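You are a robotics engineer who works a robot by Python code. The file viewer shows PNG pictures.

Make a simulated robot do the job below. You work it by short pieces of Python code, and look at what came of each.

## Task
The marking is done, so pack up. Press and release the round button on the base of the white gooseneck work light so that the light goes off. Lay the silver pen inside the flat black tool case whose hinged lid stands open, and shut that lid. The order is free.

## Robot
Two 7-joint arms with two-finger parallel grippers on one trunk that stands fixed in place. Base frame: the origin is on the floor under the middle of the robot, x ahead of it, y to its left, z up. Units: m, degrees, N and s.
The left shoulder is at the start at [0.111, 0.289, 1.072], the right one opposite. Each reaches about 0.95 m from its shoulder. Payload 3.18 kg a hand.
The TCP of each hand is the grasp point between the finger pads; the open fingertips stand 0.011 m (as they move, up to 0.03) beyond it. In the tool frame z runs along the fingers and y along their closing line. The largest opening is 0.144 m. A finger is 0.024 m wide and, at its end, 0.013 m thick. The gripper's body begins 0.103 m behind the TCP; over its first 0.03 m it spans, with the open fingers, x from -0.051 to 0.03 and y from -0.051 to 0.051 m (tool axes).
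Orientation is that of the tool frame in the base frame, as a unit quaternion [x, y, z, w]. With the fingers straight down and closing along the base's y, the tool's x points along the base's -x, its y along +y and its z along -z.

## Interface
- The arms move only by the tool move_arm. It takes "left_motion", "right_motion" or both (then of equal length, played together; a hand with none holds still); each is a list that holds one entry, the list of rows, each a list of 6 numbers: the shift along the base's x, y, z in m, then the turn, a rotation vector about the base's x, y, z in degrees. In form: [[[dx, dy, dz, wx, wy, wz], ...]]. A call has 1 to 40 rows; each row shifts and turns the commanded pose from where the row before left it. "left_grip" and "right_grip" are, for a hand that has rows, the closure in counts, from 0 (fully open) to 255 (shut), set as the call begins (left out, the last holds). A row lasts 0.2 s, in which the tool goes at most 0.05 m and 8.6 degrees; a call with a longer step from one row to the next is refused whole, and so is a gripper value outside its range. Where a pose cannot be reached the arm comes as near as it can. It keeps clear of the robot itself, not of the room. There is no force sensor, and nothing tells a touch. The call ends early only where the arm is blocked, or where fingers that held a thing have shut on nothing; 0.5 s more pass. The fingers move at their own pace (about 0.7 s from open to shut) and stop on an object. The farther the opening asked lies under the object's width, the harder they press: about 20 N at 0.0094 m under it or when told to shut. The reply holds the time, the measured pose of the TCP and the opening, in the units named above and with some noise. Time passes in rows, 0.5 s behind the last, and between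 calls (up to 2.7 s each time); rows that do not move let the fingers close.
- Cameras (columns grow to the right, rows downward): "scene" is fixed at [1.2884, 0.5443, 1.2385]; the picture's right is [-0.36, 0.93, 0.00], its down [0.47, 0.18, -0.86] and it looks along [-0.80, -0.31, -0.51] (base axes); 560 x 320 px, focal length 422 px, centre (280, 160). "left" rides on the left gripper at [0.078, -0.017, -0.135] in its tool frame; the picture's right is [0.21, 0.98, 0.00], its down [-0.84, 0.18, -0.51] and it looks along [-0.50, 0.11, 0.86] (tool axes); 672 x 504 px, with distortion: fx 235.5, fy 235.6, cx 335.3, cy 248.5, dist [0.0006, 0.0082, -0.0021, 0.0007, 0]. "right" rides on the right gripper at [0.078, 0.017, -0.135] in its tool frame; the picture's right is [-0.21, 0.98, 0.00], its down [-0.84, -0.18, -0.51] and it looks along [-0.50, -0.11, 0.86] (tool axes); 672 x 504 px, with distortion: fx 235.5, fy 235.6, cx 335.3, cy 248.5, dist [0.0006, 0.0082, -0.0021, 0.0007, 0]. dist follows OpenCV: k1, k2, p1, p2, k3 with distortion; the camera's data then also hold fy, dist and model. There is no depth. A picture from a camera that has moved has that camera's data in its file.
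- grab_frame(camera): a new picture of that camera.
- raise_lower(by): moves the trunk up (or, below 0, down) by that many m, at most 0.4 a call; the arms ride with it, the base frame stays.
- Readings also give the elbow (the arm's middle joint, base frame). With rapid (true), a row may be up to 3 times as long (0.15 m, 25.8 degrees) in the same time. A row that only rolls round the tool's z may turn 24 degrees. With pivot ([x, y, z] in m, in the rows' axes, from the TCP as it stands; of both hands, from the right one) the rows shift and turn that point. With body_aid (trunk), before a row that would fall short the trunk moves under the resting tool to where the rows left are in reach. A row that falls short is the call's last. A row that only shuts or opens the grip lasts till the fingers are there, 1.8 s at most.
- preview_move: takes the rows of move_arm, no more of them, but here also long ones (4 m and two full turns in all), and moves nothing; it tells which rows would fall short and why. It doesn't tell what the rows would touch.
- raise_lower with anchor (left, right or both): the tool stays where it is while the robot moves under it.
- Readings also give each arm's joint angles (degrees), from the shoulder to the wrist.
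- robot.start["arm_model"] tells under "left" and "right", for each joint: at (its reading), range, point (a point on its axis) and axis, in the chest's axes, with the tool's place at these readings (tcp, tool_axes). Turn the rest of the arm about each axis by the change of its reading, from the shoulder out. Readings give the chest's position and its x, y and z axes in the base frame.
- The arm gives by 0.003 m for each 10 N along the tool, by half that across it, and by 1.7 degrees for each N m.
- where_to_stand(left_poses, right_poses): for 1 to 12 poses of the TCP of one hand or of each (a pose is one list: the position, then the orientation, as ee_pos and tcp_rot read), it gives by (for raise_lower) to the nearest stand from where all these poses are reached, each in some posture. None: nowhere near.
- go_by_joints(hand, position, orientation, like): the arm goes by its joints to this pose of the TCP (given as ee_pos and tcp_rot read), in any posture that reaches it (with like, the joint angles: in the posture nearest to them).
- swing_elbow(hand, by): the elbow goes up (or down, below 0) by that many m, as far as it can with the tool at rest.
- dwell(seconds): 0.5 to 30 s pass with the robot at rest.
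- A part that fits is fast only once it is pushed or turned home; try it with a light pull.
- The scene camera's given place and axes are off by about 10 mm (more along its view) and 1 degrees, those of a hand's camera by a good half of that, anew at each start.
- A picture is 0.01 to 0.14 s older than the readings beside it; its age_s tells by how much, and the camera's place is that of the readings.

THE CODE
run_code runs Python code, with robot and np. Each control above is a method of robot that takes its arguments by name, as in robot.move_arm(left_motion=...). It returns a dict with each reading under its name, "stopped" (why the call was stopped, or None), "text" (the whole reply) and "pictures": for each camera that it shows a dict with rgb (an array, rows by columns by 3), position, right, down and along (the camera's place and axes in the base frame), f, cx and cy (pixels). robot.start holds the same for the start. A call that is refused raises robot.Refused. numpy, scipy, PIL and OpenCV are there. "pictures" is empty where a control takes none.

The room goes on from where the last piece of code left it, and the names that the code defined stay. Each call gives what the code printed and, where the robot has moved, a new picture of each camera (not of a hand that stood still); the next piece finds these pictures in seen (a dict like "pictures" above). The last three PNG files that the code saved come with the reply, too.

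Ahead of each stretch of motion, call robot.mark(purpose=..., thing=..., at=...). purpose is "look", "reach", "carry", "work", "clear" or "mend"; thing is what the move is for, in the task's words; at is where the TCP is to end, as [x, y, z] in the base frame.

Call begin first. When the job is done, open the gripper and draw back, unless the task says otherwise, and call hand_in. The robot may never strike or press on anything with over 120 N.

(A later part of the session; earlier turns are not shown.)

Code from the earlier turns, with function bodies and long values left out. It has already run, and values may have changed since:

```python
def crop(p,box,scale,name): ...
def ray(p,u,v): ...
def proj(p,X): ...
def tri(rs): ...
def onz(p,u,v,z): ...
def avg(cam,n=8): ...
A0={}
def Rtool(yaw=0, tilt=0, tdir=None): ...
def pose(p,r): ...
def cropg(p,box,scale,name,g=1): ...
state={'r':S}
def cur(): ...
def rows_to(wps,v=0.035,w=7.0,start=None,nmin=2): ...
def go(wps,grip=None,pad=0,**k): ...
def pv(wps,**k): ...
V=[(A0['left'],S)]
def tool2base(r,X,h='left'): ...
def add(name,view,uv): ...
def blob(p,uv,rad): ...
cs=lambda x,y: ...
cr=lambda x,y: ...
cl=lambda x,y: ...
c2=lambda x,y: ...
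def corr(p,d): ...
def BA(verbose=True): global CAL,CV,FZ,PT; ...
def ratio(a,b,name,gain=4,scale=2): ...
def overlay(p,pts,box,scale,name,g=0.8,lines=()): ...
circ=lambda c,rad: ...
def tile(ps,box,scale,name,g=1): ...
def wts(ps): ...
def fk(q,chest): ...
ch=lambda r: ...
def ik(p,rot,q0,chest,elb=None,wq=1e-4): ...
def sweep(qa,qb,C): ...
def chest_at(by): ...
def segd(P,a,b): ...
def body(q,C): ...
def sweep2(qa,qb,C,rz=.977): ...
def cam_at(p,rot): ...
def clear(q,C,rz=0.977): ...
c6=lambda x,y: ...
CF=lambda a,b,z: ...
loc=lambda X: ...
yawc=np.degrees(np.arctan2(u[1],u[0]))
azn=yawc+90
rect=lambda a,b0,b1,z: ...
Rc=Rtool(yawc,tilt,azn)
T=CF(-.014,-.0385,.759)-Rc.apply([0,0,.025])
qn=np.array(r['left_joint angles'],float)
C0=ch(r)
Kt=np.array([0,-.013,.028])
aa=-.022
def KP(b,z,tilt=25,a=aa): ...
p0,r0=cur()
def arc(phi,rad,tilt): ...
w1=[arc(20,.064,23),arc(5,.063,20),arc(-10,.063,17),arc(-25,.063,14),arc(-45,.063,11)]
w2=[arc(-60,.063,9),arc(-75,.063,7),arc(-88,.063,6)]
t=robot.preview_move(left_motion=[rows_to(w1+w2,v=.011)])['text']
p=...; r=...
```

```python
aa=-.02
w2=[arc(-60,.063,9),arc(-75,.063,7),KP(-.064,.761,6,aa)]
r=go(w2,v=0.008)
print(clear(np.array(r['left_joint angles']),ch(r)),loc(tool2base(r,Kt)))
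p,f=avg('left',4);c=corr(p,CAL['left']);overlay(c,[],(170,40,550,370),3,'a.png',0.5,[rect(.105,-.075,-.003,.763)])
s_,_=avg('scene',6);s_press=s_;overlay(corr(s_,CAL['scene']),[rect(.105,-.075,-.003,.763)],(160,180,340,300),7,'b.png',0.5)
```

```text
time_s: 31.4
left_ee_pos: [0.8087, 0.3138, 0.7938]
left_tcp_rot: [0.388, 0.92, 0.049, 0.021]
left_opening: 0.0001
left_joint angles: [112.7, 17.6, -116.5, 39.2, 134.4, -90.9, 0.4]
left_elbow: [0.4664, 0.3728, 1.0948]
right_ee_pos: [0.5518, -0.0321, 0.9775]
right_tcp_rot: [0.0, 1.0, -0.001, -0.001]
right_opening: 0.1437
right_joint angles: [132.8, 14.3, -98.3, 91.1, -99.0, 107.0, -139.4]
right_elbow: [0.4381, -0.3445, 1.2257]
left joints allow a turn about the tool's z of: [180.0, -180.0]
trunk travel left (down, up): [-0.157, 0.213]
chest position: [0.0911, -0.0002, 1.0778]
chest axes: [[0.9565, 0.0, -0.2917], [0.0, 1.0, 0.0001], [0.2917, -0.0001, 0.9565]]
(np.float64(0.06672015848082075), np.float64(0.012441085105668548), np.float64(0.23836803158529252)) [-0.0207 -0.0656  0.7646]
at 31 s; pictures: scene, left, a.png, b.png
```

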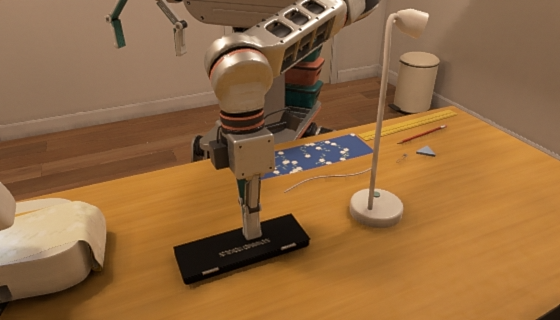

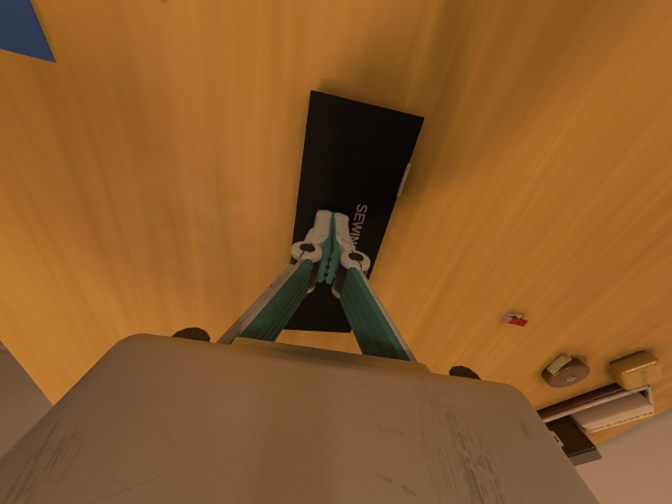

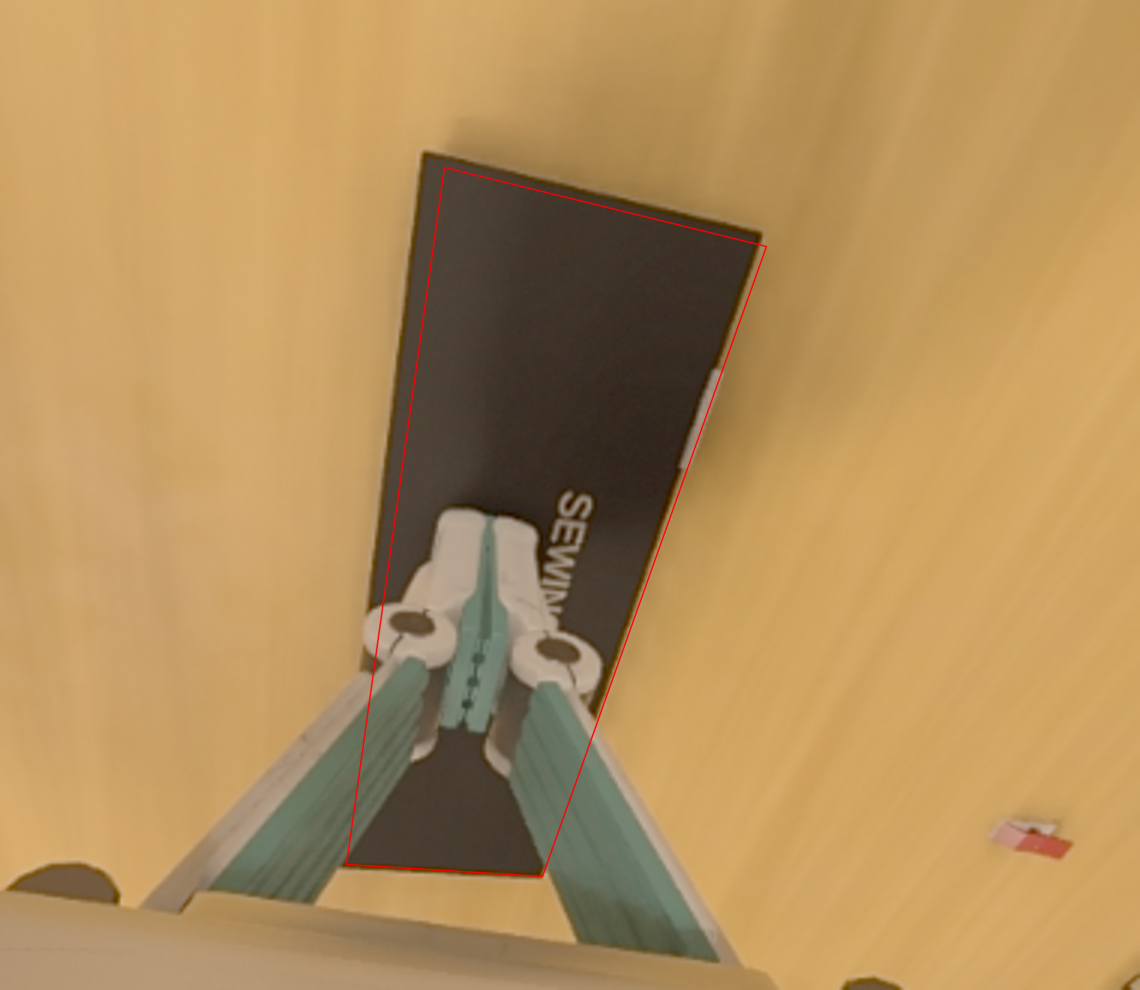

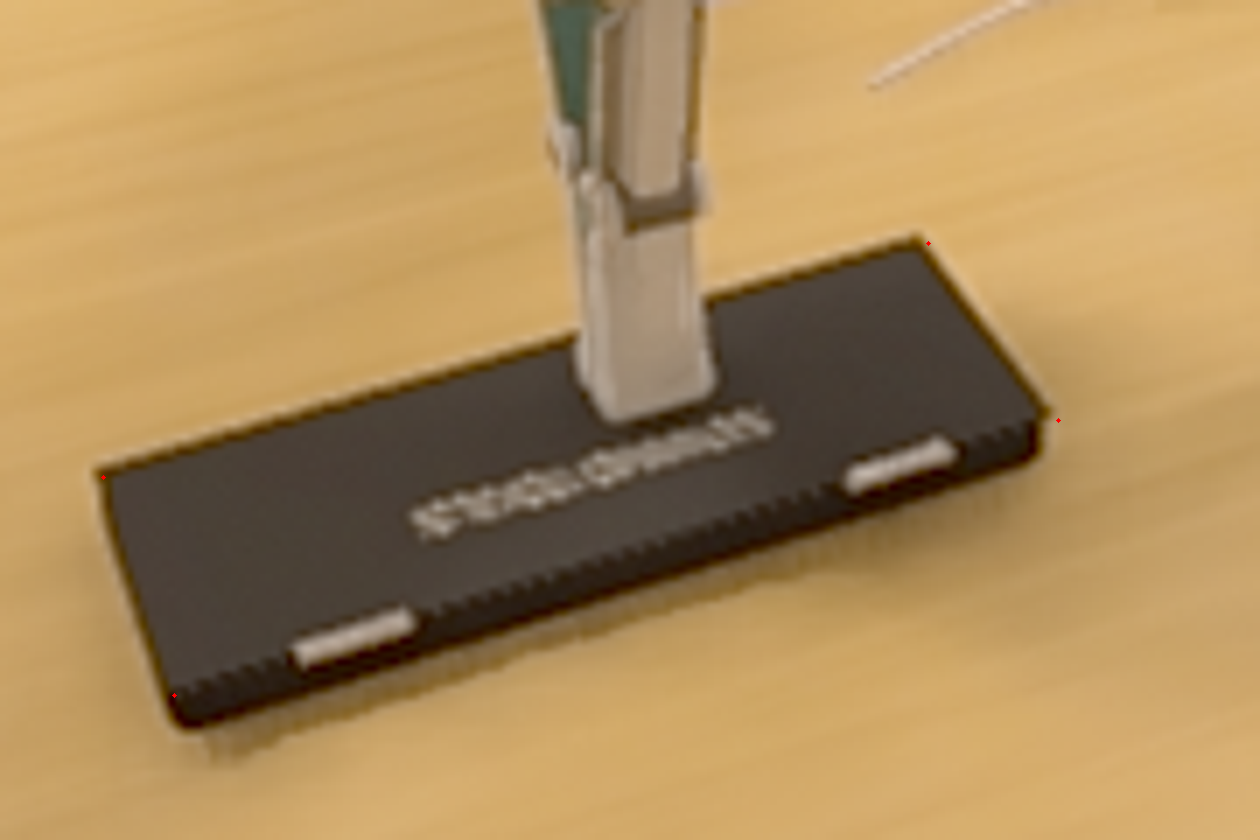

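```python
p0,r0=cur();qn=np.array(state['r']['left_joint angles'],float);C0=ch(state['r'])
end=np.array([.715,.19,.90]);Re=Rtool(yawc,8,azn)
w=[(p0+[-.003,-.003,.04],r0),(end,Re)]
q=qn;mc=[]
for t in np.linspace(0,1,8):
    q,e=ik(w[0][0]+(end-w[0][0])*t,Re,q,C0,wq=3e-4);mc.append(clear(q,C0))
mc=np.min(mc,0);t=robot.preview_move(left_motion=[rows_to(w)])['text'];print(mc,t)
if 'every row' in t and mc[0]>.05:
    robot.mark(purpose="clear",thing="black tool case",at=end.tolist())
    r=go(w,grip=0,v=0.03)
    p,f=avg('left',6);V.append((p,r));cropg(p,(372,40,672,360),3.5,'a.png',0.45)
    s_end,_=avg('scene',6);ratio(A0['scene'],s_end,'b.png',gain=3)
    tile([s_press,s_end],(165,195,325,295),4,'c.png',0.5)
```

```text
[0.067  0.0539 0.0903] every row is in reach
time_s: 33.5
left_ee_pos: [0.7147, 0.1901, 0.8955]
left_tcp_rot: [0.385, 0.92, 0.067, 0.026]
left_opening: 0.1438
left_joint angles: [130.6, 19.6, -118.3, 74.0, 137.2, -94.2, 30.6]
left_elbow: [0.4387, 0.3836, 1.1986]
right_ee_pos: [0.5522, -0.032, 0.9778]
right_tcp_rot: [0.0, 1.0, -0.001, -0.001]
right_opening: 0.1437
right_joint angles: [133.1, 14.3, -98.1, 91.2, -99.0, 107.2, -139.4]
right_elbow: [0.4362, -0.3478, 1.2233]
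left joints allow a turn about the tool's z of: [240.0, -160.0]
trunk travel left (down, up): [-0.157, 0.213]
chest position: [0.0934, -0.0005, 1.0772]
chest axes: [[0.9555, 0.0, -0.2951], [0.0, 1.0, 0.0], [0.2951, 0.0, 0.9555]]
median -0.0013473540180507521
at 34 s; pictures: scene, left, a.png, b.png, c.png
```

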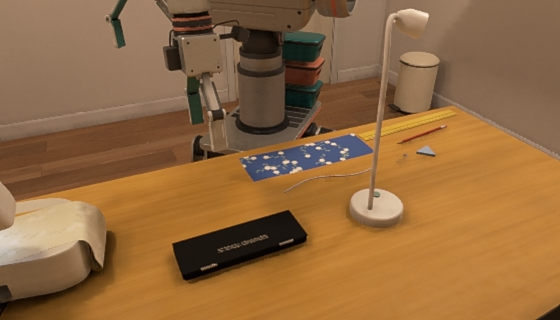

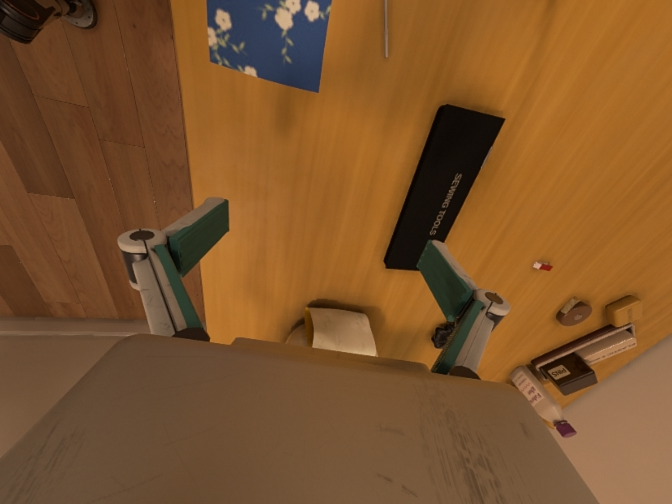

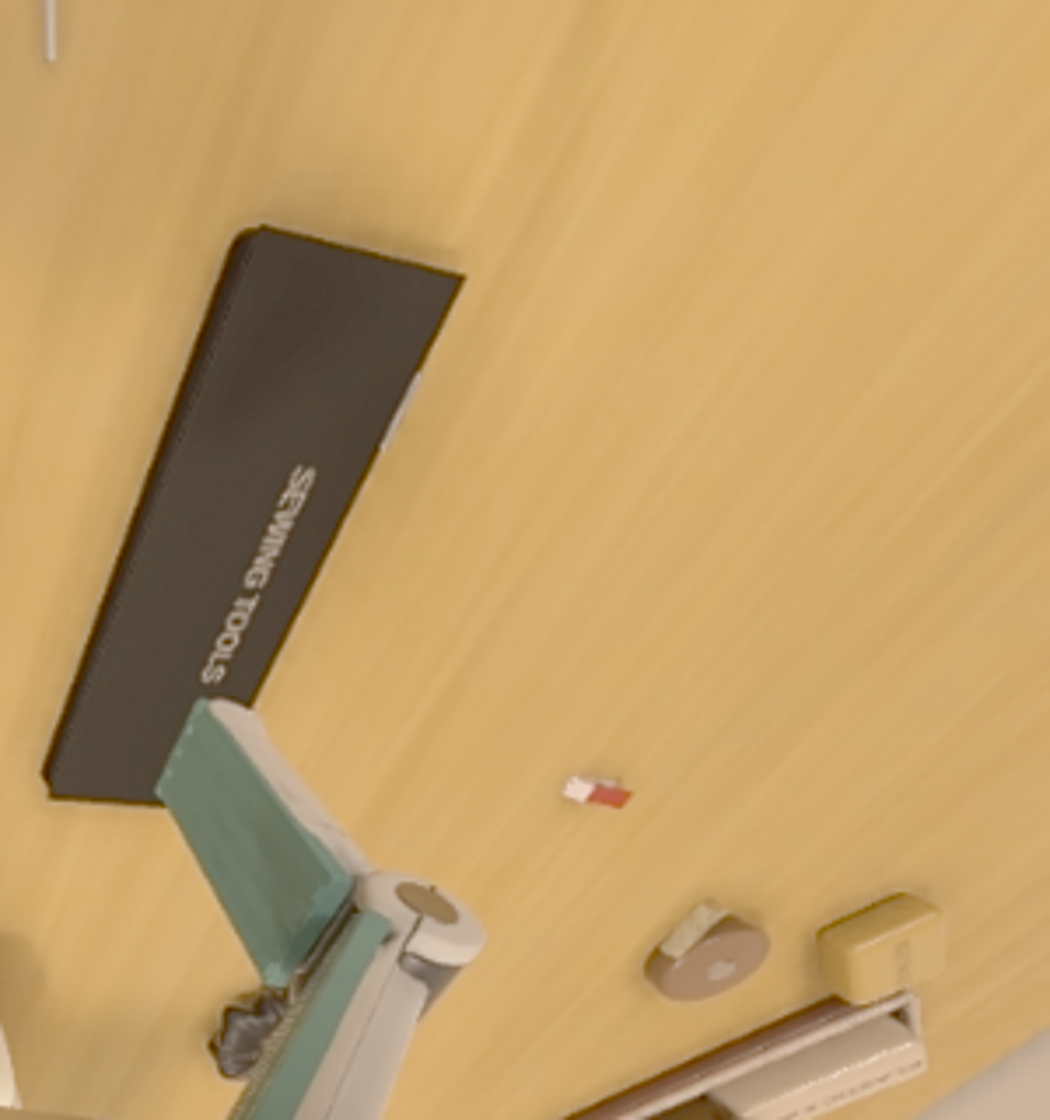

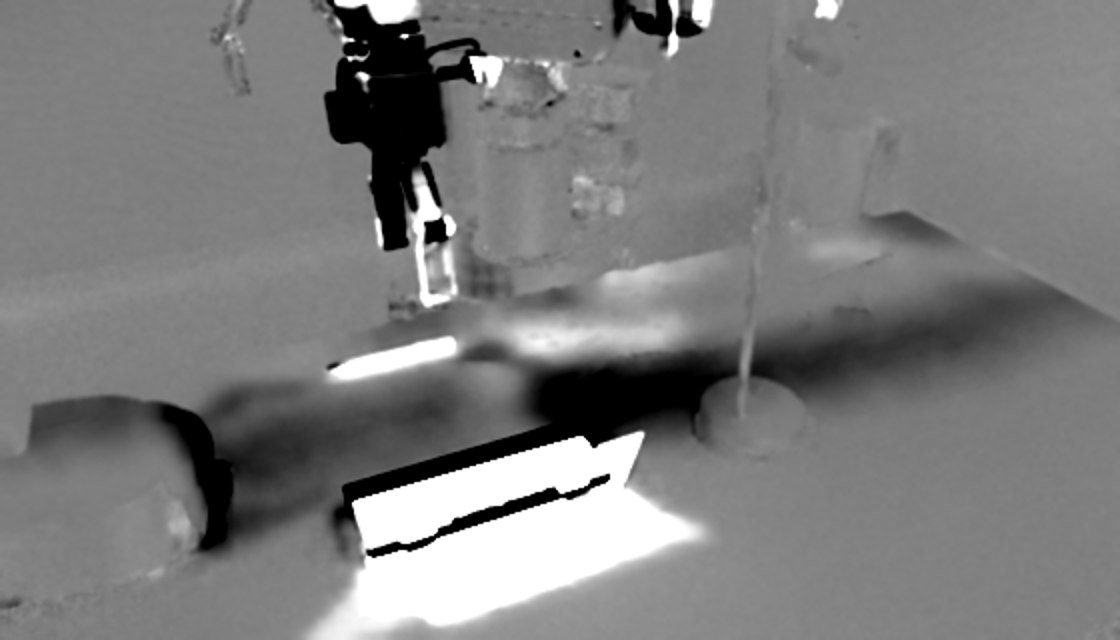

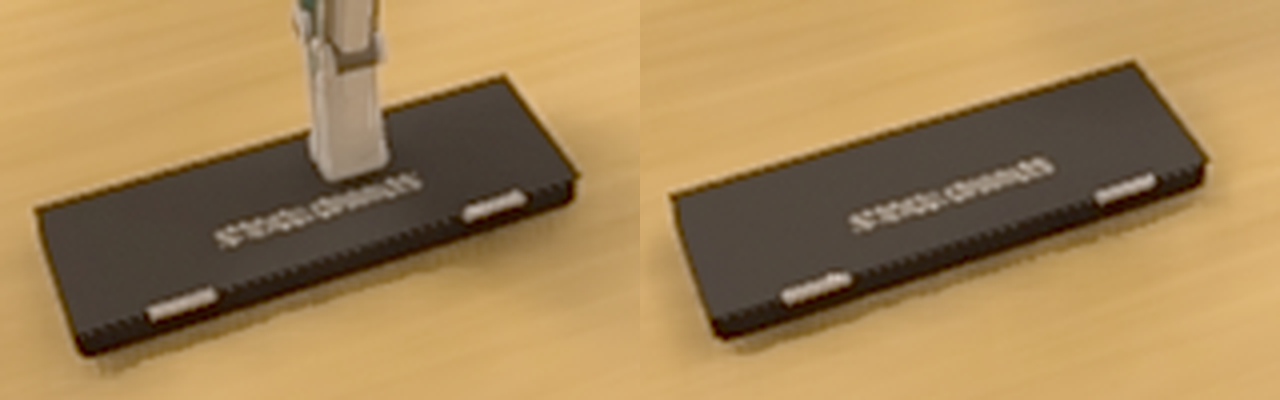

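```python
c=corr(V[-1][0],CAL['left']);s=corr(s_end,CAL['scene'])
for nm,a,b,b0 in [('front-left',(262,224),(1137,61),(505,74)),('back-left',(467,277),(1212,161),(582,176)),('front-right',(48,799),(669,193),(34,208))]:
    X,e=tri([ray(c,372+a[0]/3.5,40+a[1]/3.5),ray(s,165+(b[0]-640)/4,195+b[1]/4)])
    print(nm,loc(X),np.round(e,4),'slide',np.linalg.norm(onz(s,165+(b[0]-640)/4,195+b[1]/4,.764)-onz(s,165+b0[0]/4,195+b0[1]/4,.764)).round(4))
```

```text
front-left [-0.1057 -0.0901  0.7624] [0.0002 0.0002] slide 0.01
back-left [-0.1063 -0.0161  0.7625] [0.0005 0.0005] slide 0.0099
front-right [ 0.1065 -0.0868  0.7645] [0. 0.] slide 0.0096
at 34 s; pictures: none, as the robot has not moved
```

Request:
hand_in()

```text
Handed in.
```

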